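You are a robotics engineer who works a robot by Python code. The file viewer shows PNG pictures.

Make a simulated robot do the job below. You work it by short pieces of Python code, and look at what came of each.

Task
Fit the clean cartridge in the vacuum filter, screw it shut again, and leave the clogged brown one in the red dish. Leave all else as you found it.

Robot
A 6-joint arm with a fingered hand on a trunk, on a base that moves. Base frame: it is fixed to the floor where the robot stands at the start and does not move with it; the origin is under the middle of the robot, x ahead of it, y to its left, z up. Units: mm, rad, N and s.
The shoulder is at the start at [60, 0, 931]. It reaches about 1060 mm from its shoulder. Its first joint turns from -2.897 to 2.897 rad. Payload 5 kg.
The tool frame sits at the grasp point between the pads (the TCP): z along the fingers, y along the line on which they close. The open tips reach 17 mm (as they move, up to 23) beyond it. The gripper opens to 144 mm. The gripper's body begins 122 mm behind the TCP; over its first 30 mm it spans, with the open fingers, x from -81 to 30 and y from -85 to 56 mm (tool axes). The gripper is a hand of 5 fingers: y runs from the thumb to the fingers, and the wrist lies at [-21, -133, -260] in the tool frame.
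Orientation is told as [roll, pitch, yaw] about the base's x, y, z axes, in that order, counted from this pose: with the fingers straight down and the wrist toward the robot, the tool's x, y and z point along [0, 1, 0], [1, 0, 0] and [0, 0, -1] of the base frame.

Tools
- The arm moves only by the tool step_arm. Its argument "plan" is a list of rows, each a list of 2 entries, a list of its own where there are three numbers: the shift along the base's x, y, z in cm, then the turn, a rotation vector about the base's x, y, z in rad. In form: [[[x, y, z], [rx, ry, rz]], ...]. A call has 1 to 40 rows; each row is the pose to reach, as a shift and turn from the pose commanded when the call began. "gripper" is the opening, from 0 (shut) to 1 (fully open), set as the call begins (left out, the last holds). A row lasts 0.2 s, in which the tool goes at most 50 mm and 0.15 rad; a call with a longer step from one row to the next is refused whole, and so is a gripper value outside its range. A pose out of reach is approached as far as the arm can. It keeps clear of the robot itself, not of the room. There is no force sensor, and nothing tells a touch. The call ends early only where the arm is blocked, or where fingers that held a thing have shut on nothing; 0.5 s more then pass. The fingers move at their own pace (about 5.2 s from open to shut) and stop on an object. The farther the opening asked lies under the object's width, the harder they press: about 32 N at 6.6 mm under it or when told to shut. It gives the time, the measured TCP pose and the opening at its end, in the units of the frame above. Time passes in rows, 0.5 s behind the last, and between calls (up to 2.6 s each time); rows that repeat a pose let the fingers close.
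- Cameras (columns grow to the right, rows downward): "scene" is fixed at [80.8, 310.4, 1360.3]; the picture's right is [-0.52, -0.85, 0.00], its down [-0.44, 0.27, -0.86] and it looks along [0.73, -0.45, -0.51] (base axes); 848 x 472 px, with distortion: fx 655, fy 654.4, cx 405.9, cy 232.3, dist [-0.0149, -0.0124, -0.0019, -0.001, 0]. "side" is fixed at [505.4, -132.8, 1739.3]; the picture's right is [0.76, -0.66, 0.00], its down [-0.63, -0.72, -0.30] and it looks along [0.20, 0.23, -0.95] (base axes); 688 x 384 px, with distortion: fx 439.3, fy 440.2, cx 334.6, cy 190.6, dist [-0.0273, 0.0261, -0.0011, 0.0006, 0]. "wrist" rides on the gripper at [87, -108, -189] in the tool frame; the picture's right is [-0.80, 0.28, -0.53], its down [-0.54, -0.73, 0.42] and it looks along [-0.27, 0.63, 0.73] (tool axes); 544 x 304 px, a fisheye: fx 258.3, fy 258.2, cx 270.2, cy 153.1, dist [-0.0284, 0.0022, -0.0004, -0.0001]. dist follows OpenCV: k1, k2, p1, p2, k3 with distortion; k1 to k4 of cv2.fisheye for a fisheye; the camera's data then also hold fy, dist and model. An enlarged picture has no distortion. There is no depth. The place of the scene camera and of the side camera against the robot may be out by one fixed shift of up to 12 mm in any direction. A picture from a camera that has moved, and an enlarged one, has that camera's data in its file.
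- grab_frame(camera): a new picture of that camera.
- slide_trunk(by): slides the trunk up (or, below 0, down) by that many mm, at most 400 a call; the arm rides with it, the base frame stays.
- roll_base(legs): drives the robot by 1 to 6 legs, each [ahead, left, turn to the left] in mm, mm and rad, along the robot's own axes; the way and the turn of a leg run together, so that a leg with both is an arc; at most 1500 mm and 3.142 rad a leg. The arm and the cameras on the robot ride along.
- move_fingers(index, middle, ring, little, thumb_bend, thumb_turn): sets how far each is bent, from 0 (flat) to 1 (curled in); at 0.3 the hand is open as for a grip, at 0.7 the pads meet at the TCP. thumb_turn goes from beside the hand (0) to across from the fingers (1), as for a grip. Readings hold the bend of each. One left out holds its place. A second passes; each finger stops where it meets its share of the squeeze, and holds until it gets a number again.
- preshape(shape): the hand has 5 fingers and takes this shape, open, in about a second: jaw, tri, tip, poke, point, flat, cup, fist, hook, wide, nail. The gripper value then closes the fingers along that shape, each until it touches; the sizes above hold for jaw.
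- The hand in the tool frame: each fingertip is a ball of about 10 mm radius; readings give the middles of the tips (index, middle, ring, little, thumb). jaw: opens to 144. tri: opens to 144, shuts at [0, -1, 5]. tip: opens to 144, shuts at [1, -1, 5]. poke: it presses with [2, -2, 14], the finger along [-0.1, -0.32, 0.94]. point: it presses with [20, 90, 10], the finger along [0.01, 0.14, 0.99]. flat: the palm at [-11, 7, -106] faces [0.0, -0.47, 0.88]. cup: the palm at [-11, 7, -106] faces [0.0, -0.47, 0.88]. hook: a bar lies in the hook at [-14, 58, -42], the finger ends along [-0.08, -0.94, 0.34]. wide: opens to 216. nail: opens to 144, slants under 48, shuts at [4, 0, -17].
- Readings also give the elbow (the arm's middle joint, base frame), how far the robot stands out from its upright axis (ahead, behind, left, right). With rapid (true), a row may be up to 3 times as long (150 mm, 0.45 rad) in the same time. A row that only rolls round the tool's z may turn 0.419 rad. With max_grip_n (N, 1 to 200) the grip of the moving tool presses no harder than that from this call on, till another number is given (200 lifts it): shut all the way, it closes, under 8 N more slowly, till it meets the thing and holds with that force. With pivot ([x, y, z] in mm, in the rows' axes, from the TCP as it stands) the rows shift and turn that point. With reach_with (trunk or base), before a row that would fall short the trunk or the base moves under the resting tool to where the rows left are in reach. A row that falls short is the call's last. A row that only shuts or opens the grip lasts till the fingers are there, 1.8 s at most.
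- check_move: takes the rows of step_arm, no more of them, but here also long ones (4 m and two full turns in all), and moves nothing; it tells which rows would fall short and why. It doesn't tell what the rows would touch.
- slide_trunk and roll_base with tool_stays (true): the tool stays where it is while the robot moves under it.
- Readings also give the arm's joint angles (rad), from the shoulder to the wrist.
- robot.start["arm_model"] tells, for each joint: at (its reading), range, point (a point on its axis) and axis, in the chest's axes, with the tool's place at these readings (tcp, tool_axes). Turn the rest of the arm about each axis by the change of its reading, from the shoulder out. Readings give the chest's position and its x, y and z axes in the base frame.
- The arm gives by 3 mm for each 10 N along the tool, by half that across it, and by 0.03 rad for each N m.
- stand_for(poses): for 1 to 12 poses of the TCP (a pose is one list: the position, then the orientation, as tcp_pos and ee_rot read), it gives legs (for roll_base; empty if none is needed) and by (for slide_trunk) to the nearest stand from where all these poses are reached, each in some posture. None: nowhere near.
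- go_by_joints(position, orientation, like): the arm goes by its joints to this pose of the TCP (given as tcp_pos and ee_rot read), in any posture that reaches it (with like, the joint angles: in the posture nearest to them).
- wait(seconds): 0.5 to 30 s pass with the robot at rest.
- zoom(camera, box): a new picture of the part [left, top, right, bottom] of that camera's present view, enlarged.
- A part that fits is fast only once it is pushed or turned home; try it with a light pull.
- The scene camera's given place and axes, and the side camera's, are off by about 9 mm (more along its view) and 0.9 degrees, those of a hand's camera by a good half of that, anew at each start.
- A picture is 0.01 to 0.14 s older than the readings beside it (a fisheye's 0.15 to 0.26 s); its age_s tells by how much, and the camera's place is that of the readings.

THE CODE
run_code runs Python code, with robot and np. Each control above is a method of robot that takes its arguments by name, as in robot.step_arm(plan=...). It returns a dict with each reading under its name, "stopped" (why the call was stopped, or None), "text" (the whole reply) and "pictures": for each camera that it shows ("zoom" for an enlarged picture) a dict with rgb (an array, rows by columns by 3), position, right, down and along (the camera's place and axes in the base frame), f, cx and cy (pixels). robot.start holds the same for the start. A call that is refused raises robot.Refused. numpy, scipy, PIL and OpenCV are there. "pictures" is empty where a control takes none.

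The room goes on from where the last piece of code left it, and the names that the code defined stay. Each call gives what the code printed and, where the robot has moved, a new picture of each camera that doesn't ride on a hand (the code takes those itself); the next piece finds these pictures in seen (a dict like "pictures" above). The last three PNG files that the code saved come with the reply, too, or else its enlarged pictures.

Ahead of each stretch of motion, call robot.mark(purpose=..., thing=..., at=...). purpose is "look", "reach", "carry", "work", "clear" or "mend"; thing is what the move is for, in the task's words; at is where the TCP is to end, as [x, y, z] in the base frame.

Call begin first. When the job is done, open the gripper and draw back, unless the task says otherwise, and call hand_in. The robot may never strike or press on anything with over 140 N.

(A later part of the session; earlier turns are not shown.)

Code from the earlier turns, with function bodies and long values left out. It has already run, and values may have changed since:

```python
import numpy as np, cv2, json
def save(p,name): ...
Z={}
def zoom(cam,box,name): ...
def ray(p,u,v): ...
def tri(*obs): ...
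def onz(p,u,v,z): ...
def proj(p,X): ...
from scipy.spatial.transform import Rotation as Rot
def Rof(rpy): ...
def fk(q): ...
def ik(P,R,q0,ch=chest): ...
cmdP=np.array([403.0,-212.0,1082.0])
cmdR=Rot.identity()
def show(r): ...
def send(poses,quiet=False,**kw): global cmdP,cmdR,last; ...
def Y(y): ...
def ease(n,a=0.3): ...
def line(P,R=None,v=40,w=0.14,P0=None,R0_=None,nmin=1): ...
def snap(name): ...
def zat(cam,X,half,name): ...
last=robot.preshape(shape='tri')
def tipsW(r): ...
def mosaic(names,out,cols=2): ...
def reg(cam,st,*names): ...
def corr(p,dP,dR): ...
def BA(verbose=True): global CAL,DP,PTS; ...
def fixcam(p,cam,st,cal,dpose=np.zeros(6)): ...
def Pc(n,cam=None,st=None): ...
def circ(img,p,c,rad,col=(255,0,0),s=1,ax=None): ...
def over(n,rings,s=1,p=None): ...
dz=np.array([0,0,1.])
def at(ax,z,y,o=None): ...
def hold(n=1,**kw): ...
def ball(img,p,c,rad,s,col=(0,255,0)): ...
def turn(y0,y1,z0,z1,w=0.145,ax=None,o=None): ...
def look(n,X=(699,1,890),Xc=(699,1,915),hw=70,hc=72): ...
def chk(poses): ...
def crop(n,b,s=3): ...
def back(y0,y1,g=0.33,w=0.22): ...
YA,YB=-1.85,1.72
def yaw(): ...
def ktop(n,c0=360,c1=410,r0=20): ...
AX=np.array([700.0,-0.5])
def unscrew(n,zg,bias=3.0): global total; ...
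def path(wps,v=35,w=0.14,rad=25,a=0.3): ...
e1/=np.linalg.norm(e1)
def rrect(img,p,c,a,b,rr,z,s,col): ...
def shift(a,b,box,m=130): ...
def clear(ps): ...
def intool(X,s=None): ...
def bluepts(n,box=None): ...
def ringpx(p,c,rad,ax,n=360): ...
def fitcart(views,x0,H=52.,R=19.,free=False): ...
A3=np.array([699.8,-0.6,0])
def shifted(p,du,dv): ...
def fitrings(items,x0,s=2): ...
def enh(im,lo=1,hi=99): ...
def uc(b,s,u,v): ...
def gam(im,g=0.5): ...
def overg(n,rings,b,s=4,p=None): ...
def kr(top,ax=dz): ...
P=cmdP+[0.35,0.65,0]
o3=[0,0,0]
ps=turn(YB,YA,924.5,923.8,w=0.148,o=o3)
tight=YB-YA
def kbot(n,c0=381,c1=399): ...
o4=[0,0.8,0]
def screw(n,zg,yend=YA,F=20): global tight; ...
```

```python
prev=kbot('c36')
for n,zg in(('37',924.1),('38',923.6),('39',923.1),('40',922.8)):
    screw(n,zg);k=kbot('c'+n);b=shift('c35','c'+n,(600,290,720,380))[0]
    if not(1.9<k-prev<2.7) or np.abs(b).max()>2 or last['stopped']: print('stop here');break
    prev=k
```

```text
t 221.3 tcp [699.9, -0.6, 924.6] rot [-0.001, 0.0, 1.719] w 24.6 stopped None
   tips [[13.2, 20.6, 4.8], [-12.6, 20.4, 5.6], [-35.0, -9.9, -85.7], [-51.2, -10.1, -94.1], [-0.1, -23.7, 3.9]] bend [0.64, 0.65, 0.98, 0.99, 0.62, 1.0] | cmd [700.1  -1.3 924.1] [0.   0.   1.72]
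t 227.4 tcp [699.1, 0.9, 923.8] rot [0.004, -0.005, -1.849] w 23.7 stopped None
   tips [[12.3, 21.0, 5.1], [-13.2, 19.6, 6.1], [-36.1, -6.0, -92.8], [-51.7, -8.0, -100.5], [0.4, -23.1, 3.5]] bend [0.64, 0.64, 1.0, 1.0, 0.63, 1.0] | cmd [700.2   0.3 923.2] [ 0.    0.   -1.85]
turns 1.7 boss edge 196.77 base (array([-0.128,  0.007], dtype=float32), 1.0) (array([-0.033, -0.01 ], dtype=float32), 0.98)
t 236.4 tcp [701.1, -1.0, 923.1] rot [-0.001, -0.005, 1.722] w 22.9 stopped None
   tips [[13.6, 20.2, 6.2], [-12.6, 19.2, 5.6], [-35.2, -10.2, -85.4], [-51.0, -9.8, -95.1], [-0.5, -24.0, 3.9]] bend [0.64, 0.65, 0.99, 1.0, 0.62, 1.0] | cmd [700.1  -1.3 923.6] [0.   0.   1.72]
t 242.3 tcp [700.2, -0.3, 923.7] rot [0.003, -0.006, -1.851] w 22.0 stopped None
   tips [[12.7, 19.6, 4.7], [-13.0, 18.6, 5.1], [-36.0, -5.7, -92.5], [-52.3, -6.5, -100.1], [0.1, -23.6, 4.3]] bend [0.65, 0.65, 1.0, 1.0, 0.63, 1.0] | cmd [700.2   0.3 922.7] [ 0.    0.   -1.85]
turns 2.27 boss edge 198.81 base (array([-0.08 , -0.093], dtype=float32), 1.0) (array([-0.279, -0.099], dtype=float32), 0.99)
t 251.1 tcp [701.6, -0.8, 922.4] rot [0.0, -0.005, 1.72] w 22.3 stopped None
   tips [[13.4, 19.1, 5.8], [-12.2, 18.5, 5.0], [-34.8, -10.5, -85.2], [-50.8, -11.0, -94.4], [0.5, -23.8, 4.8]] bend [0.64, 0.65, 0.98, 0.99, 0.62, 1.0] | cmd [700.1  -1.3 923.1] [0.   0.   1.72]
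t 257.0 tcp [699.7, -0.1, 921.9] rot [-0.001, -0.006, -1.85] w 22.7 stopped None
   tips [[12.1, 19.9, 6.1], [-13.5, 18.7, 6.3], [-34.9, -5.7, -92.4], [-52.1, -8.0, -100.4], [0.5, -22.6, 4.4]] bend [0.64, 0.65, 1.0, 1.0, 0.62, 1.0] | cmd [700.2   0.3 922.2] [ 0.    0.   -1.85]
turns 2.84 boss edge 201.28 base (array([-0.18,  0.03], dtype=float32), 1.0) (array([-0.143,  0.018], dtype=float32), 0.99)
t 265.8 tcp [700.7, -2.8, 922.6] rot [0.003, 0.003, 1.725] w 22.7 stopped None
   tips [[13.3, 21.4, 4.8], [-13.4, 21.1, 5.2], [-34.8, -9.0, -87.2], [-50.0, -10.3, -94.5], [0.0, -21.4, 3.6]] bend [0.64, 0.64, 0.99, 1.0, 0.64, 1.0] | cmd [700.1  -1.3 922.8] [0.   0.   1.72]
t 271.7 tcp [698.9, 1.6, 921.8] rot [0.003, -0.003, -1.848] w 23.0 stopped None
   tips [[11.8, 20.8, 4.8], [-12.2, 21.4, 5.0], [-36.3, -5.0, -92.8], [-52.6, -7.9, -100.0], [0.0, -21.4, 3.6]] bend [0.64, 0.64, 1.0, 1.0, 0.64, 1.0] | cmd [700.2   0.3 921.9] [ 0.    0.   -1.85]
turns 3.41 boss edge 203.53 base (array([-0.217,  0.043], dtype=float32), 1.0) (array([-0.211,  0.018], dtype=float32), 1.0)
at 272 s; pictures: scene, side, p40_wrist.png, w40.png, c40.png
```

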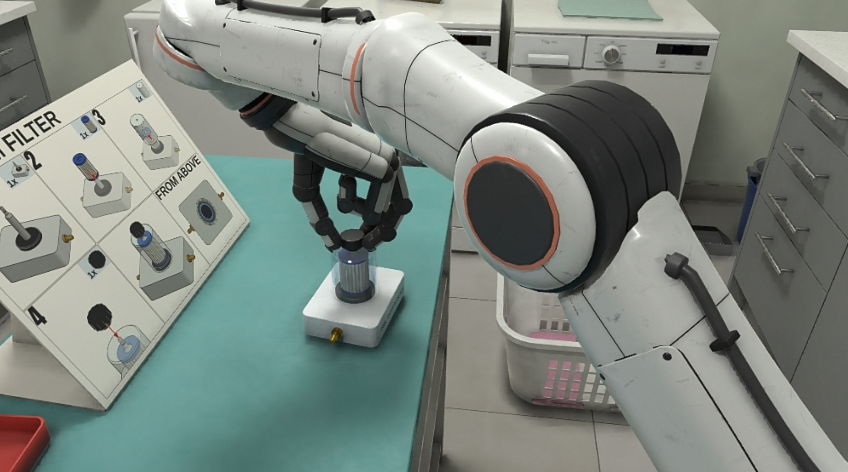

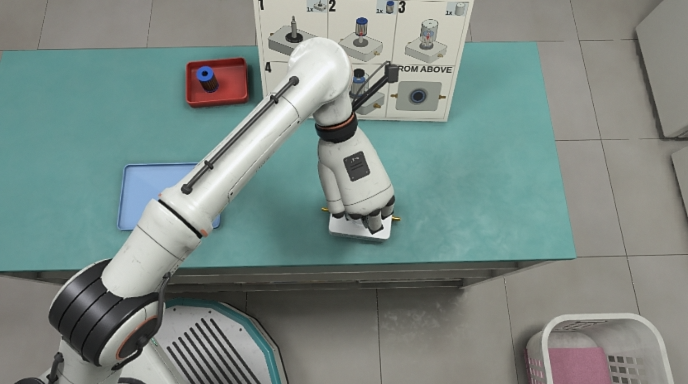

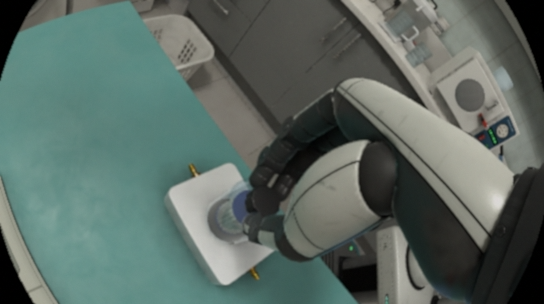

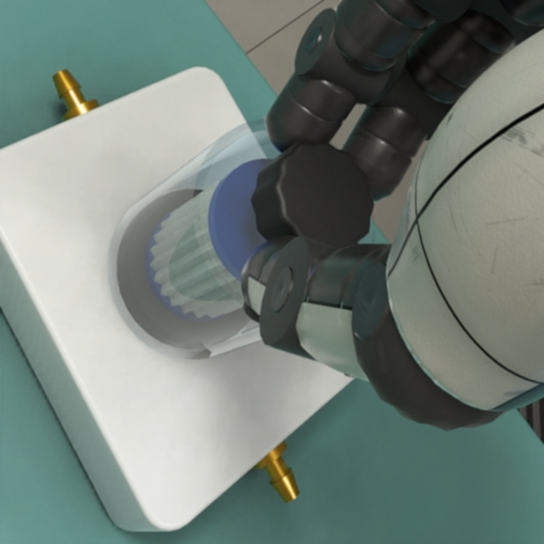

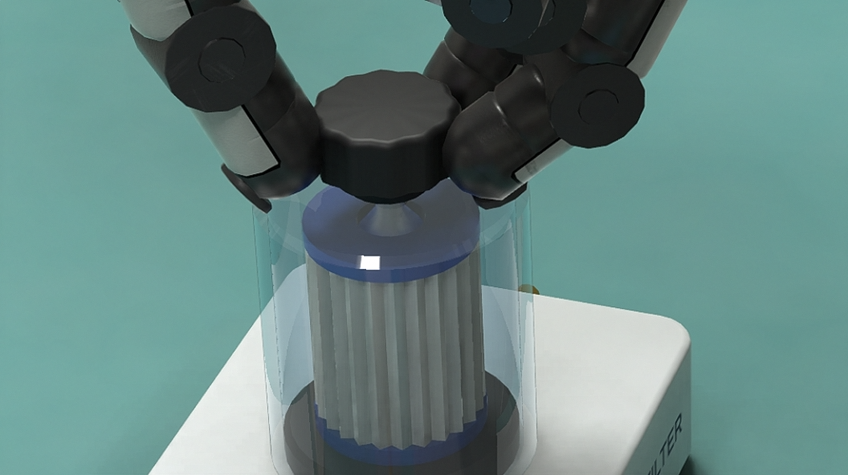

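```python
screw('41',922.6,yend=-1.4,F=30)
b=shift('c35','c41',(600,290,720,380))[0]
if np.abs(b).max()<2:
    r=send(turn(-1.4,YA,cmdP[2],921.7,w=0.1,o=o4));tight+=0.45
    look('42');print('turns',round(tight/2/np.pi,2),'boss edge',kbot('c42'),'base',shift('c35','c42',(600,290,720,380)))
    mosaic([gam(crop(n,(230,100,410,280),4)) for n in('w41','w42')]+[gam(crop(n,(300,50,480,230),4)) for n in('c41','c42')],'m1.png')
```

```text
t 280.4 tcp [701.1, -2.3, 921.8] rot [0.001, 0.001, 1.725] w 22.8 stopped None
   tips [[12.3, 21.1, 5.1], [-12.2, 19.6, 4.4], [-35.1, -10.7, -86.2], [-50.7, -9.9, -95.9], [-0.7, -22.3, 4.4]] bend [0.64, 0.65, 0.99, 1.0, 0.63, 1.0] | cmd [700.1  -1.3 922.6] [0.   0.   1.72]
t 285.5 tcp [698.9, -0.0, 920.7] rot [0.003, -0.004, -1.397] w 21.4 stopped None
   tips [[11.8, 20.8, 5.1], [-13.3, 18.5, 5.5], [-34.8, -6.3, -92.1], [-51.8, -8.0, -100.5], [-0.7, -22.3, 4.4]] bend [0.64, 0.65, 1.0, 1.0, 0.63, 1.0] | cmd [699.9   0.3 921.8] [ 0.   0.  -1.4]
turns 3.91 boss edge 205.5 base (array([-0.267,  0.024], dtype=float32), 1.0) (array([-0.265,  0.007], dtype=float32), 0.99)
t 287.2 tcp [699.4, 0.9, 921.0] rot [0.003, -0.005, -1.851] w 21.6 stopped None
   tips [[11.8, 20.8, 5.1], [-13.5, 20.2, 5.4], [-34.8, -6.3, -92.1], [-51.8, -8.0, -100.5], [-0.6, -21.1, 3.2]] bend [0.64, 0.65, 1.0, 1.0, 0.63, 1.0] | cmd [700.2   0.3 921.7] [ 0.    0.   -1.85]
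turns 3.98 boss edge 205.69 base (array([-0.261,  0.036], dtype=float32), 1.0)
at 287 s; pictures: scene, side, w42.png, c42.png, m1.png
```

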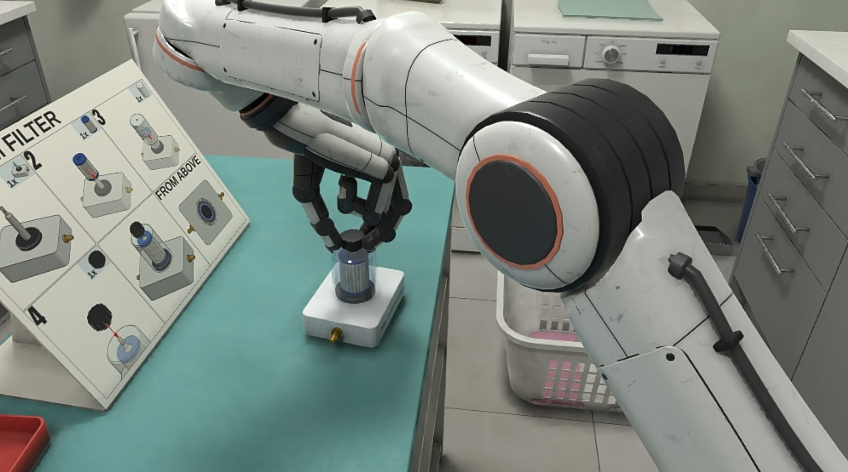

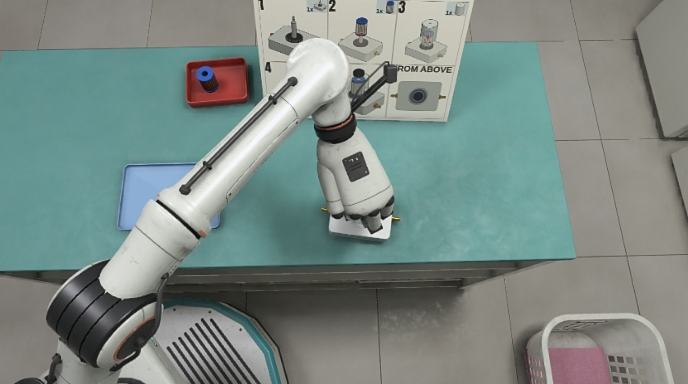

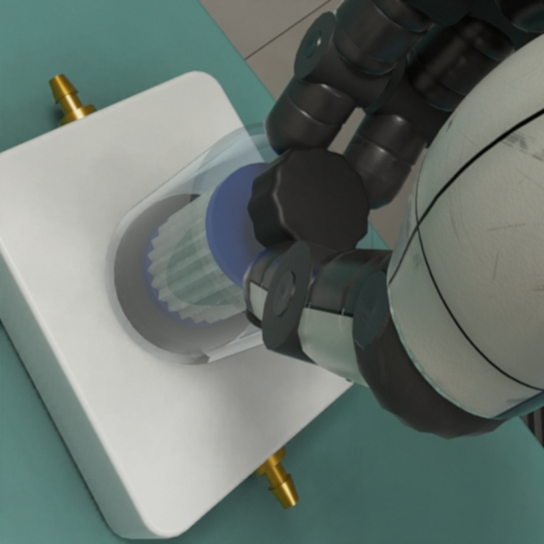

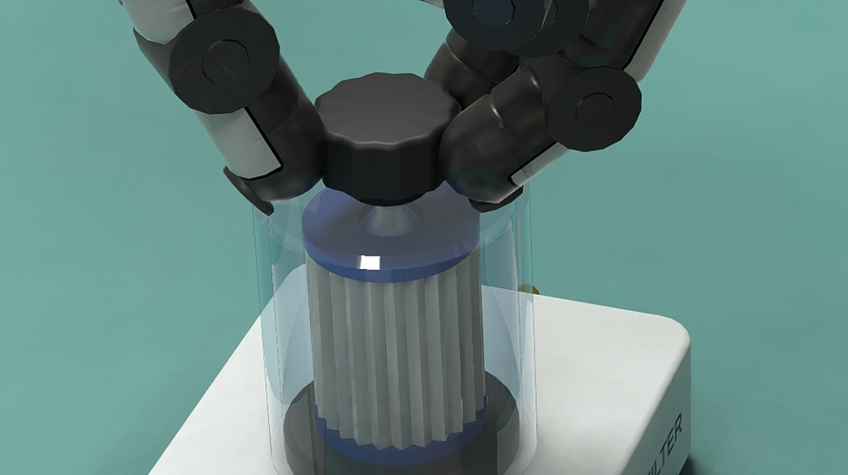

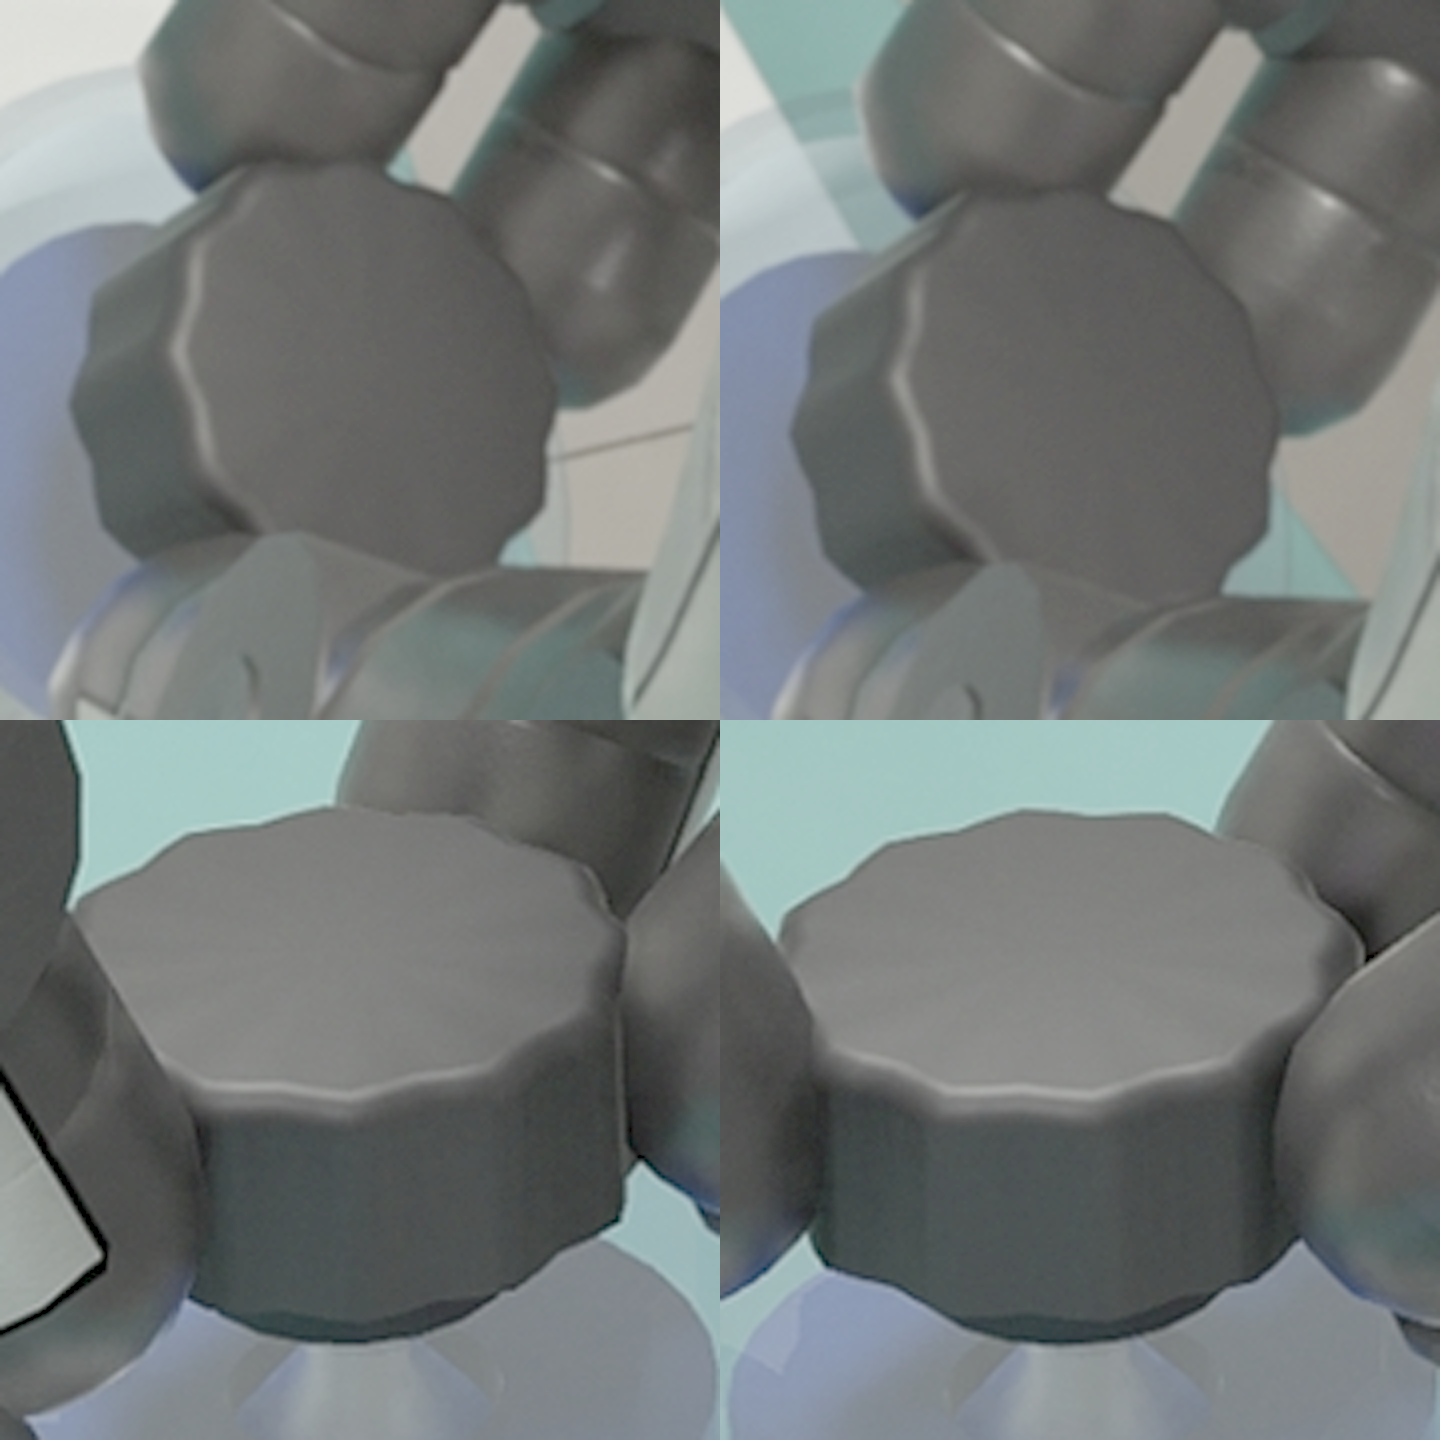

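```python
def basepic(n):
    r=robot.zoom(camera='scene',box=[283,272,425,351]);Z[n]=r['pictures']['zoom'];reg('scene','p0',n)
def baserot(n,ref='b0'):
    p=Pc(ref);out=[]
    c=np.array([700,-0.5,0]);E1=Rot.from_euler('z',0.011).apply(e1);E2=np.cross(dz,E1)
    for X in(c-76*E1+820.5*dz,c+62*E1-47*E2+835*dz):
        u,v=proj(p,X);s,q=shift(ref,n,(int(u-40),int(v-35),int(u+40),int(v+35)));out.append((X,onz(p,u+s[0],v+s[1],X[2]),q))
    a=out[1][0]-out[0][0];b=out[1][1]-out[0][1]
    return round(np.degrees(np.arctan2(b[1],b[0])-np.arctan2(a[1],a[0])),2),[o[2] for o in out]
def wk(n):
    Z[n]=robot.zoom(camera='wrist',box=[235,172,293,230])['pictures']['zoom']
basepic('b0')
robot.mark(purpose='work',thing='knob of the vacuum filter',at=[AX[0],AX[1],922])
r=send([(cmdP.copy(),cmdR)]+turn(yaw(),-0.35,cmdP[2],922.8,w=0.148,o=o4),gripper=0.31,quiet=True)
r=hold(1,gripper=0.0,max_grip_n=32);wk('x0')
r=send(turn(-0.35,-0.72,921.8,921.0,w=0.08,o=o4));wk('x1');basepic('b1');look('43')
print(baserot('b1'),kbot('c43'))
mosaic([gam(Z[n]['rgb']) for n in('x0','x1')],'m1.png')
```

```text
t 292.8 tcp [700.0, 0.3, 921.9] rot [-0.002, -0.004, -0.349] w 25.1 stopped None
   tips [[11.6, 19.3, 5.4], [-12.2, 21.7, 4.9], [-35.4, -10.0, -86.4], [-51.0, -9.6, -94.5], [0.8, -23.1, 3.7]] bend [0.65, 0.64, 0.99, 1.0, 0.63, 1.0] | cmd [699.2  -0.2 922.8] [ 0.    0.   -0.35]
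t 294.4 tcp [700.7, 0.9, 922.6] rot [0.002, -0.002, -0.713] w 22.6 stopped None
   tips [[13.5, 18.6, 5.4], [-12.2, 21.7, 4.9], [-36.0, -5.4, -92.2], [-53.0, -7.6, -100.8], [-0.3, -22.6, 2.9]] bend [0.65, 0.64, 1.0, 1.0, 0.63, 1.0] | cmd [699.4   0.  921. ] [ 0.    0.   -0.72]
Traceback (most recent call last):
  File "code61", line 17, in <module>
    print(baserot('b1'),kbot('c43'))
          ~~~~~~~^^^^^^
  File "code61", line 7, in baserot
    u,v=proj(p,X);s,q=shift(ref,n,(int(u-40),int(v-35),int(u+40),int(v+35)));out.append((X,onz(p,u+s[0],v+s[1],X[2]),q))
                      ~~~~~^^^^^^^^^^^^^^^^^^^^^^^^^^^^^^^^^^^^^^^^^^^^^^^^^
  File "code31", line 3, in shift
    R=cv2.matchTemplate(B,A[box[1]:box[3],box[0]:box[2]],cv2.TM_CCOEFF_NORMED);_,mx,_,(x,y)=cv2.minMaxLoc(R)
cv2.error: OpenCV(4.12.0) /io/opencv/modules/imgproc/src/templmatch.cpp:587: error: (-215:Assertion failed) corr.rows <= img.rows + templ.rows - 1 && corr.cols <= img.cols + templ.cols - 1 in function 'crossCorr'
at 294 s; pictures: scene, side, p43_wrist.png, w43.png, c43.png
```

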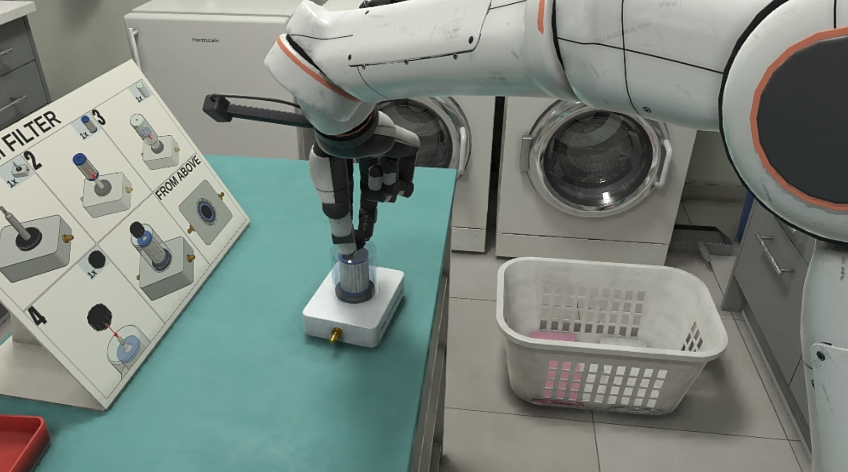

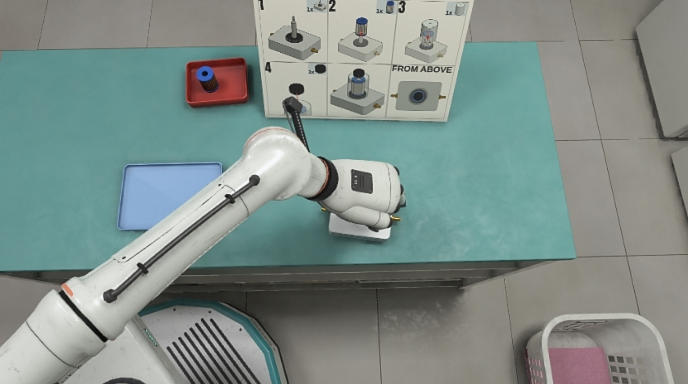

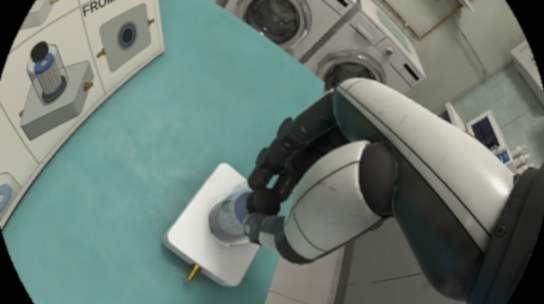

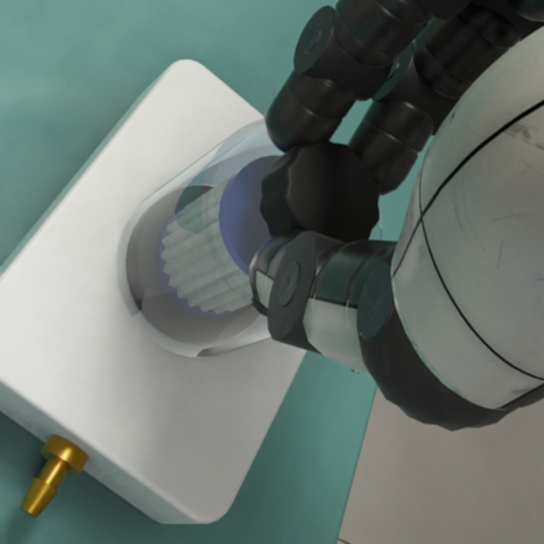

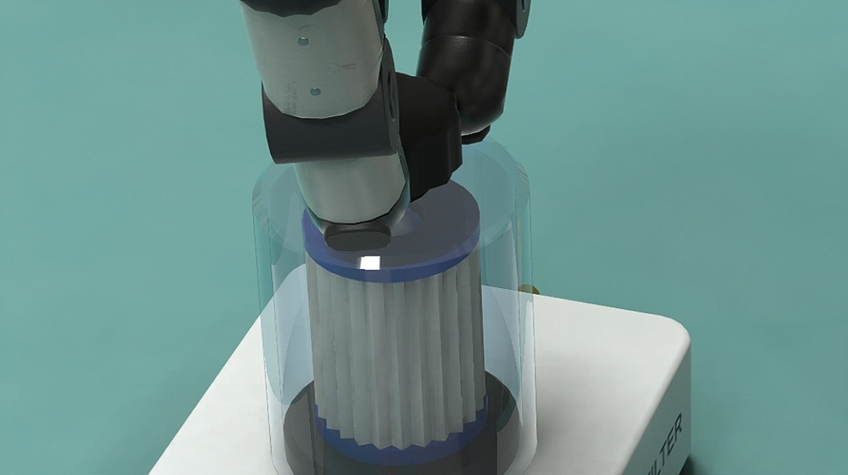

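```python
def baserot(n,ref='b0'):
    p=Pc(ref);out=[]
    c=np.array([700,-0.5,0]);E1=Rot.from_euler('z',0.011).apply(e1);E2=np.cross(dz,E1)
    for X in(c-76*E1+820.5*dz,c+62*E1-47*E2+835*dz):
        u,v=proj(p,X);s,q=shift(ref,n,(int(u-40),max(3,int(v-35)),int(u+40),int(v+45)));out.append((X,onz(p,u+s[0],v+s[1],X[2]),q,s))
    a=out[1][0]-out[0][0];b=out[1][1]-out[0][1]
    return round(np.degrees(np.arctan2(b[1],b[0])-np.arctan2(a[1],a[0])),2),[o[2:] for o in out]
print(baserot('b1'))
mosaic([gam(Z[n]['rgb']) for n in('x0','x1')],'m1.png')
```

```text
(np.float64(-0.02), [(0.86, array([0.17, 0.12], dtype=float32)), (1.0, array([0.04 , 0.113], dtype=float32))])
at 294 s; pictures: m1.png
```

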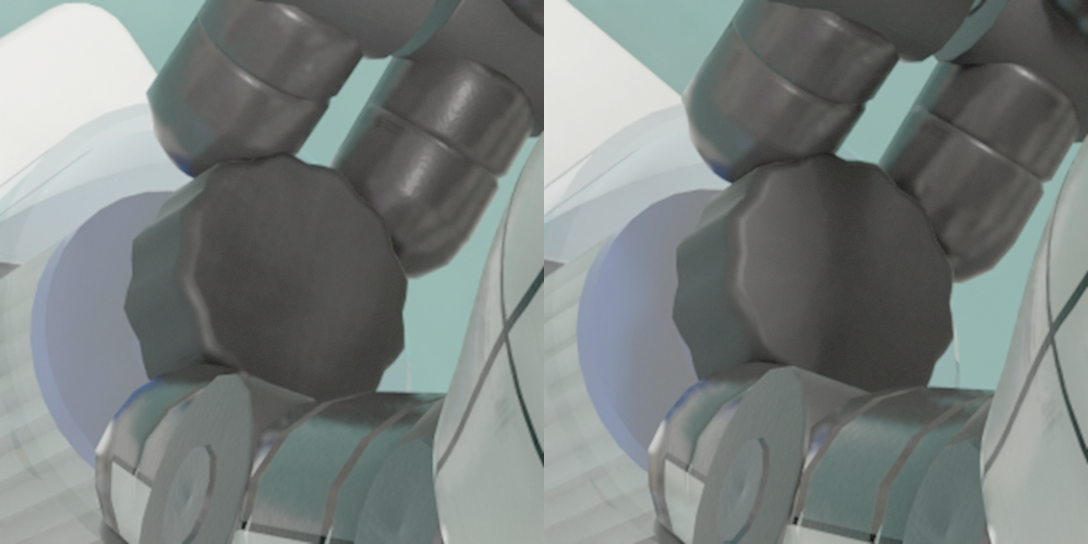

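```python
r=send(turn(-0.72,-0.92,921.0,921.0,w=0.07,o=o4));wk('x2');basepic('b2');look('44')
print(baserot('b2'))
mosaic([gam(Z[n]['rgb']) for n in('x1','x2')]+[gam(crop(n,(360,70,496,206),4)) for n in('c43','c44')],'m1.png')
```

```text
t 295.6 tcp [701.0, 1.2, 921.7] rot [0.004, -0.003, -0.92] w 22.2 stopped None
   tips [[12.7, 18.2, 5.1], [-12.2, 21.7, 4.9], [-36.0, -5.4, -92.2], [-53.0, -7.6, -100.8], [-1.2, -21.7, 2.9]] bend [0.66, 0.64, 1.0, 1.0, 0.63, 1.0] | cmd [699.5   0.1 921. ] [ 0.    0.   -0.92]
(np.float64(0.02), [(0.87, array([0.159, 0.108], dtype=float32)), (1.0, array([-0.028, -0.003], dtype=float32))])
at 296 s; pictures: scene, side, w44.png, c44.png, m1.png
```

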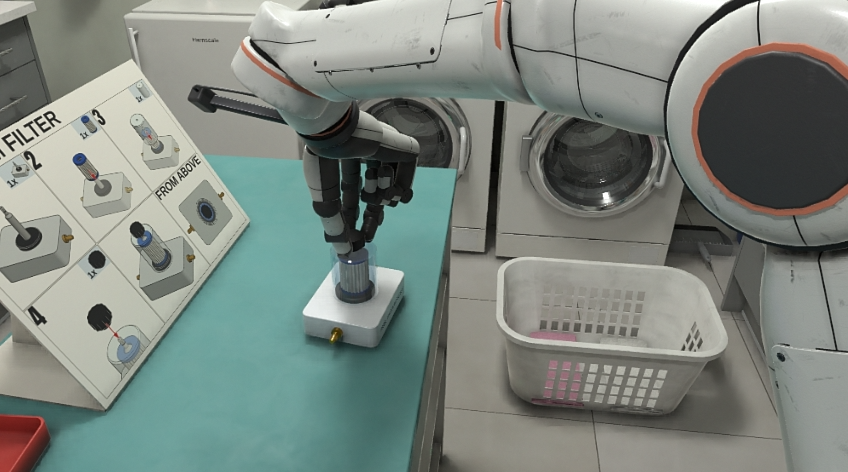

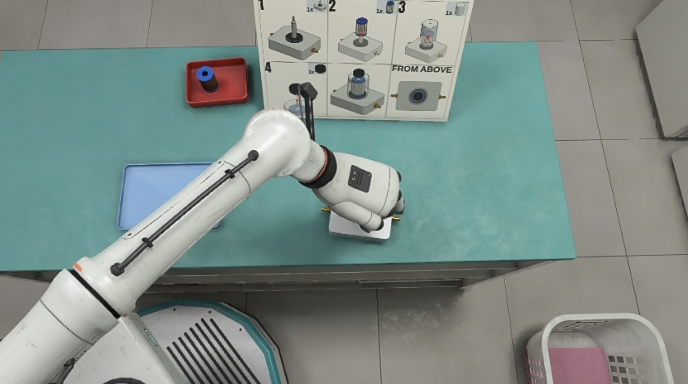

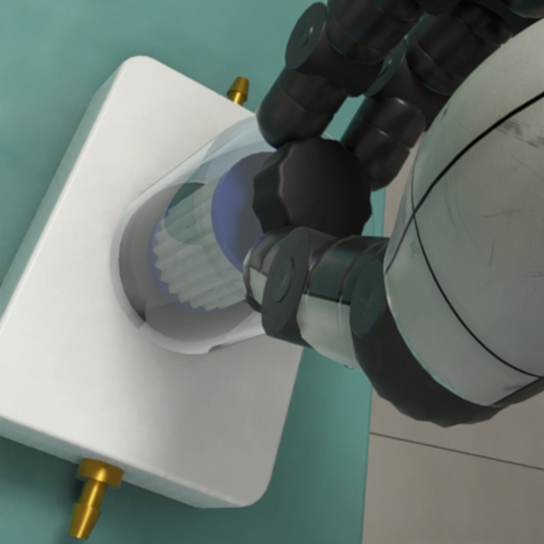

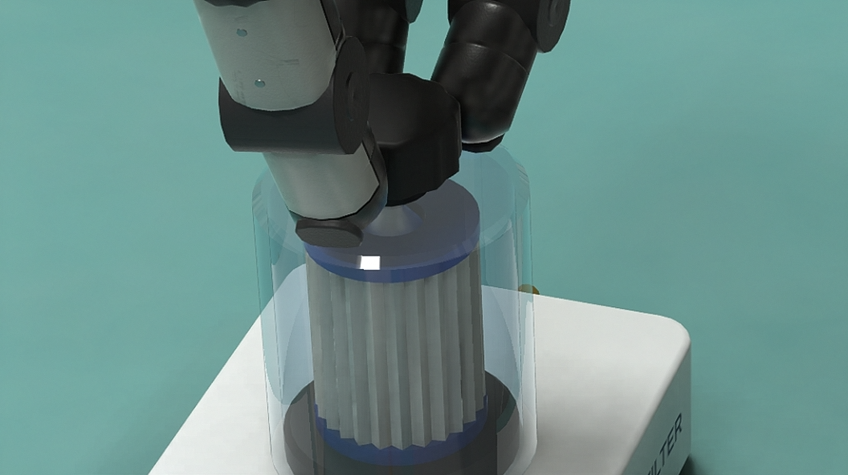

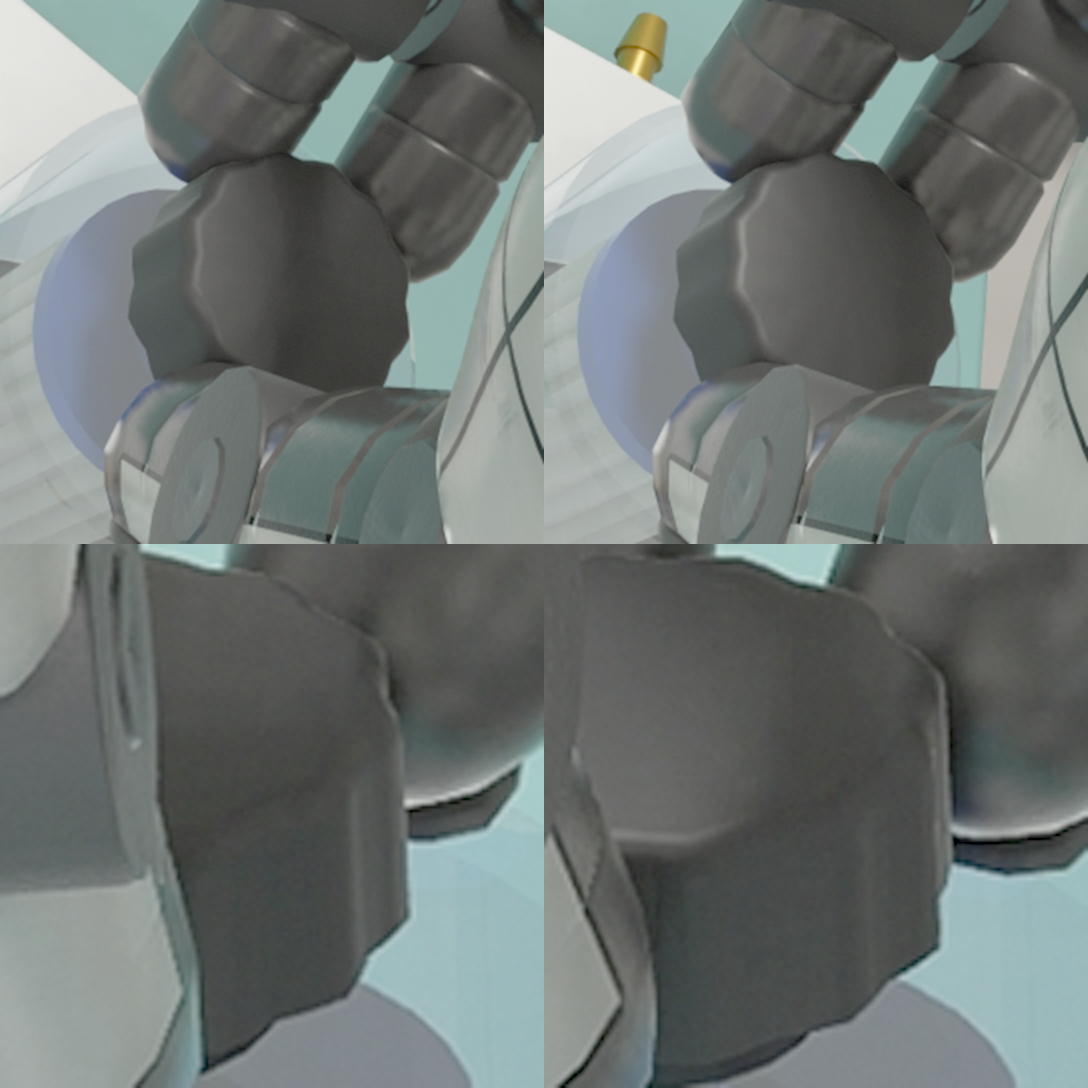

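```python
prevx='x2'
for i,y in enumerate((-1.14,-1.36,-1.58,-1.80)):
    n=str(i+3)
    r=send(turn(yaw(),y,921.0,921.0,w=0.08,o=o4));wk('x'+n);basepic('b'+n);zat('scene',(699,1,915),72,'e'+n)
    br=baserot('b'+n);sl=shift(prevx,'x'+n,(112,235,165,345))
    print(y,'base',br,'slip',sl,'boss',kbot('e'+n))
    if abs(br[0])>0.5 or abs(sl[0][1])>7 or r['stopped']: break
    prevx='x'+n
mosaic([gam(Z[m]['rgb']) for m in('x2','x'+n)],'m1.png');save(Z['b'+n],'b.png')
```

```text
t 296.9 tcp [701.1, 0.9, 921.7] rot [0.0, -0.001, -1.139] w 21.9 stopped None
   tips [[13.1, 18.0, 5.4], [-12.2, 21.7, 4.9], [-36.0, -5.4, -92.2], [-53.0, -7.6, -100.8], [-1.2, -21.7, 2.9]] bend [0.65, 0.64, 1.0, 1.0, 0.63, 1.0] | cmd [699.7   0.2 921. ] [ 0.    0.   -1.14]
-1.14 base (np.float64(0.02), [(0.91, array([0.12 , 0.094], dtype=float32)), (1.0, array([-0.017,  0.037], dtype=float32))]) slip (array([0.748, 1.069], dtype=float32), 1.0) boss 206.17
t 297.9 tcp [701.7, 2.2, 921.9] rot [0.004, -0.004, -1.357] w 21.9 stopped None
   tips [[13.0, 18.0, 5.2], [-12.2, 21.7, 4.9], [-36.0, -5.4, -92.2], [-53.0, -7.6, -100.8], [-1.2, -21.7, 2.9]] bend [0.66, 0.64, 1.0, 1.0, 0.63, 1.0] | cmd [699.8   0.3 921. ] [ 0.    0.   -1.36]
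-1.36 base (np.float64(0.02), [(0.93, array([0.029, 0.046], dtype=float32)), (1.0, array([-0.022, -0.005], dtype=float32))]) slip (array([-1.761,  0.077], dtype=float32), 1.0) boss 206.23
t 299.0 tcp [701.7, 2.0, 921.9] rot [0.003, -0.005, -1.576] w 22.0 stopped None
   tips [[13.3, 19.7, 4.8], [-12.2, 21.7, 4.9], [-36.0, -5.4, -92.2], [-53.0, -7.6, -100.8], [-1.2, -21.7, 2.9]] bend [0.65, 0.64, 1.0, 1.0, 0.63, 1.0] | cmd [700.    0.3 921. ] [ 0.    0.   -1.58]
-1.58 base (np.float64(-0.02), [(0.96, array([-0.421, -0.13 ], dtype=float32)), (1.0, array([0.029, 0.03 ], dtype=float32))]) slip (array([0.95 , 2.234], dtype=float32), 0.99) boss 206.31
t 300.5 tcp [702.1, 1.7, 921.8] rot [0.0, -0.002, -1.795] w 21.5 stopped None
   tips [[13.3, 19.7, 4.8], [-12.2, 21.7, 4.9], [-36.0, -5.4, -92.2], [-53.0, -7.6, -100.8], [-1.8, -20.8, 2.8]] bend [0.65, 0.64, 1.0, 1.0, 0.63, 1.0] | cmd [700.2   0.3 921. ] [ 0.   0.  -1.8]
-1.8 base (np.float64(-0.02), [(0.97, array([-0.022,  0.011], dtype=float32)), (1.0, array([0.125, 0.158], dtype=float32))]) slip (array([1.992, 5.01 ], dtype=float32), 0.98) boss 206.36
at 300 s; pictures: scene, side, e6.png, m1.png, b.png
```

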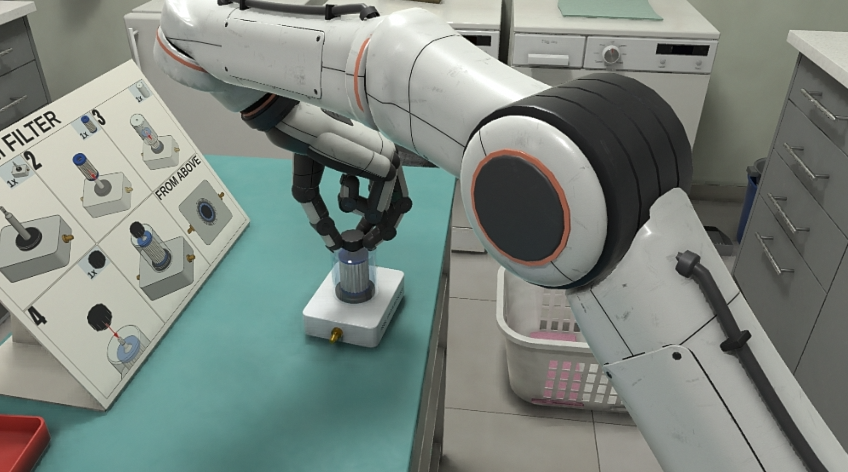

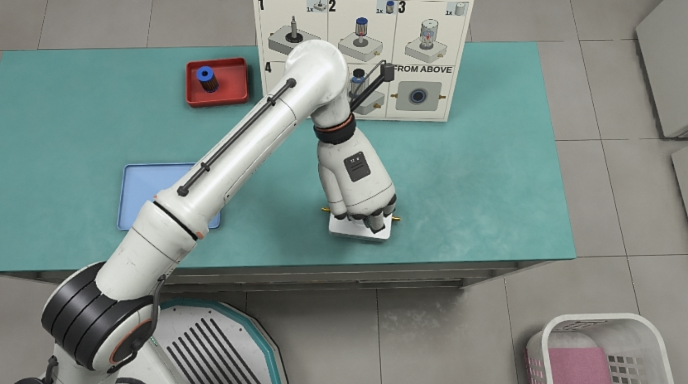

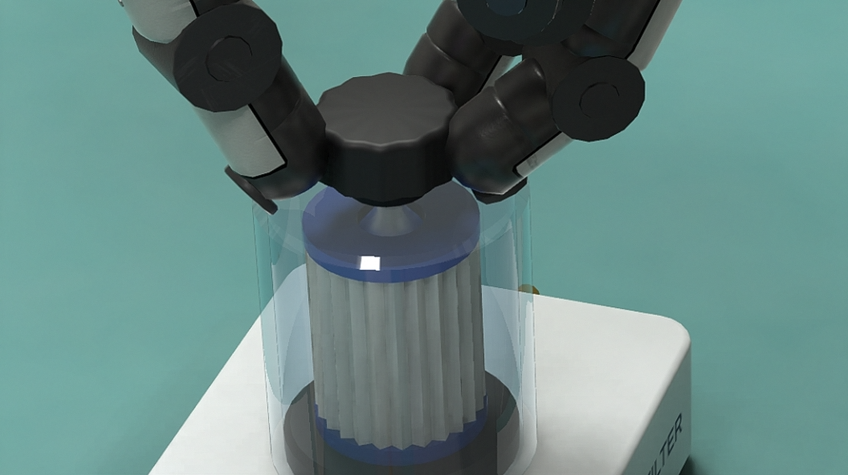

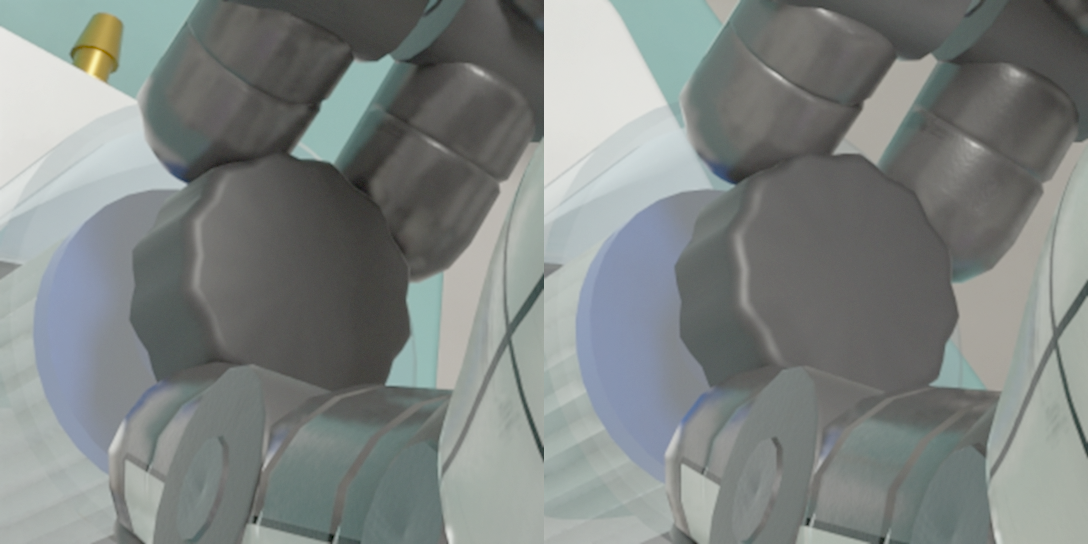

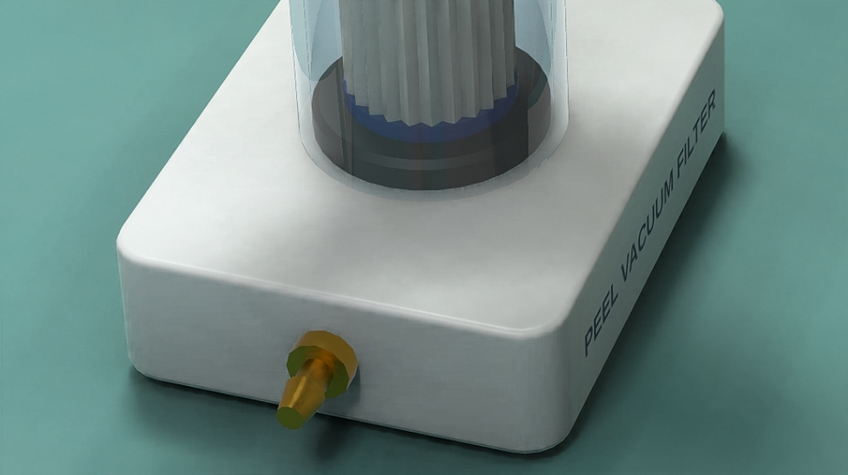

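```python
ps=turn(yaw(),-2.04,921.0,921.0,w=0.08,o=o4);c=chk(ps);print(c,clear(ps));assert 'every row' in c
r=send(ps);n='7';wk('x'+n);basepic('b'+n);zat('scene',(699,1,915),72,'e'+n)
print('base',baserot('b7'),'slip',shift('x6','x7',(112,235,165,345)),'boss',kbot('e7'))
mosaic([gam(Z[m]['rgb']) for m in('x5','x6','x7')]+[gam(crop(m,(300,50,481,231),3)) for m in('e5','e6','e7')],'m1.png',3)
```

```text
every row is in reach
fingertips at the last pose, as now bent (base frame): [[704.0, -22.0, 916.0], [680.0, -12.0, 916.0], [671.0, 22.0, 1014.0], [657.0, 32.0, 1022.0], [709.0, 21.0, 918.0]] 182.8986862323972
t 301.8 tcp [700.8, -0.7, 921.7] rot [-0.001, -0.003, -2.036] w 21.9 stopped None
   tips [[12.4, 19.7, 4.7], [-12.4, 21.1, 5.0], [-36.0, -5.4, -92.2], [-53.0, -7.6, -100.8], [-1.8, -20.8, 2.8]] bend [0.66, 0.64, 1.0, 1.0, 0.62, 1.0] | cmd [700.4   0.2 921. ] [ 0.    0.   -2.04]
base (np.float64(0.02), [(0.98, array([0.05 , 0.048], dtype=float32)), (1.0, array([0.052, 0.007], dtype=float32))]) slip (array([-6.118,  3.995], dtype=float32), 0.99) boss 206.38
at 302 s; pictures: scene, side, e7.png, m1.png
```

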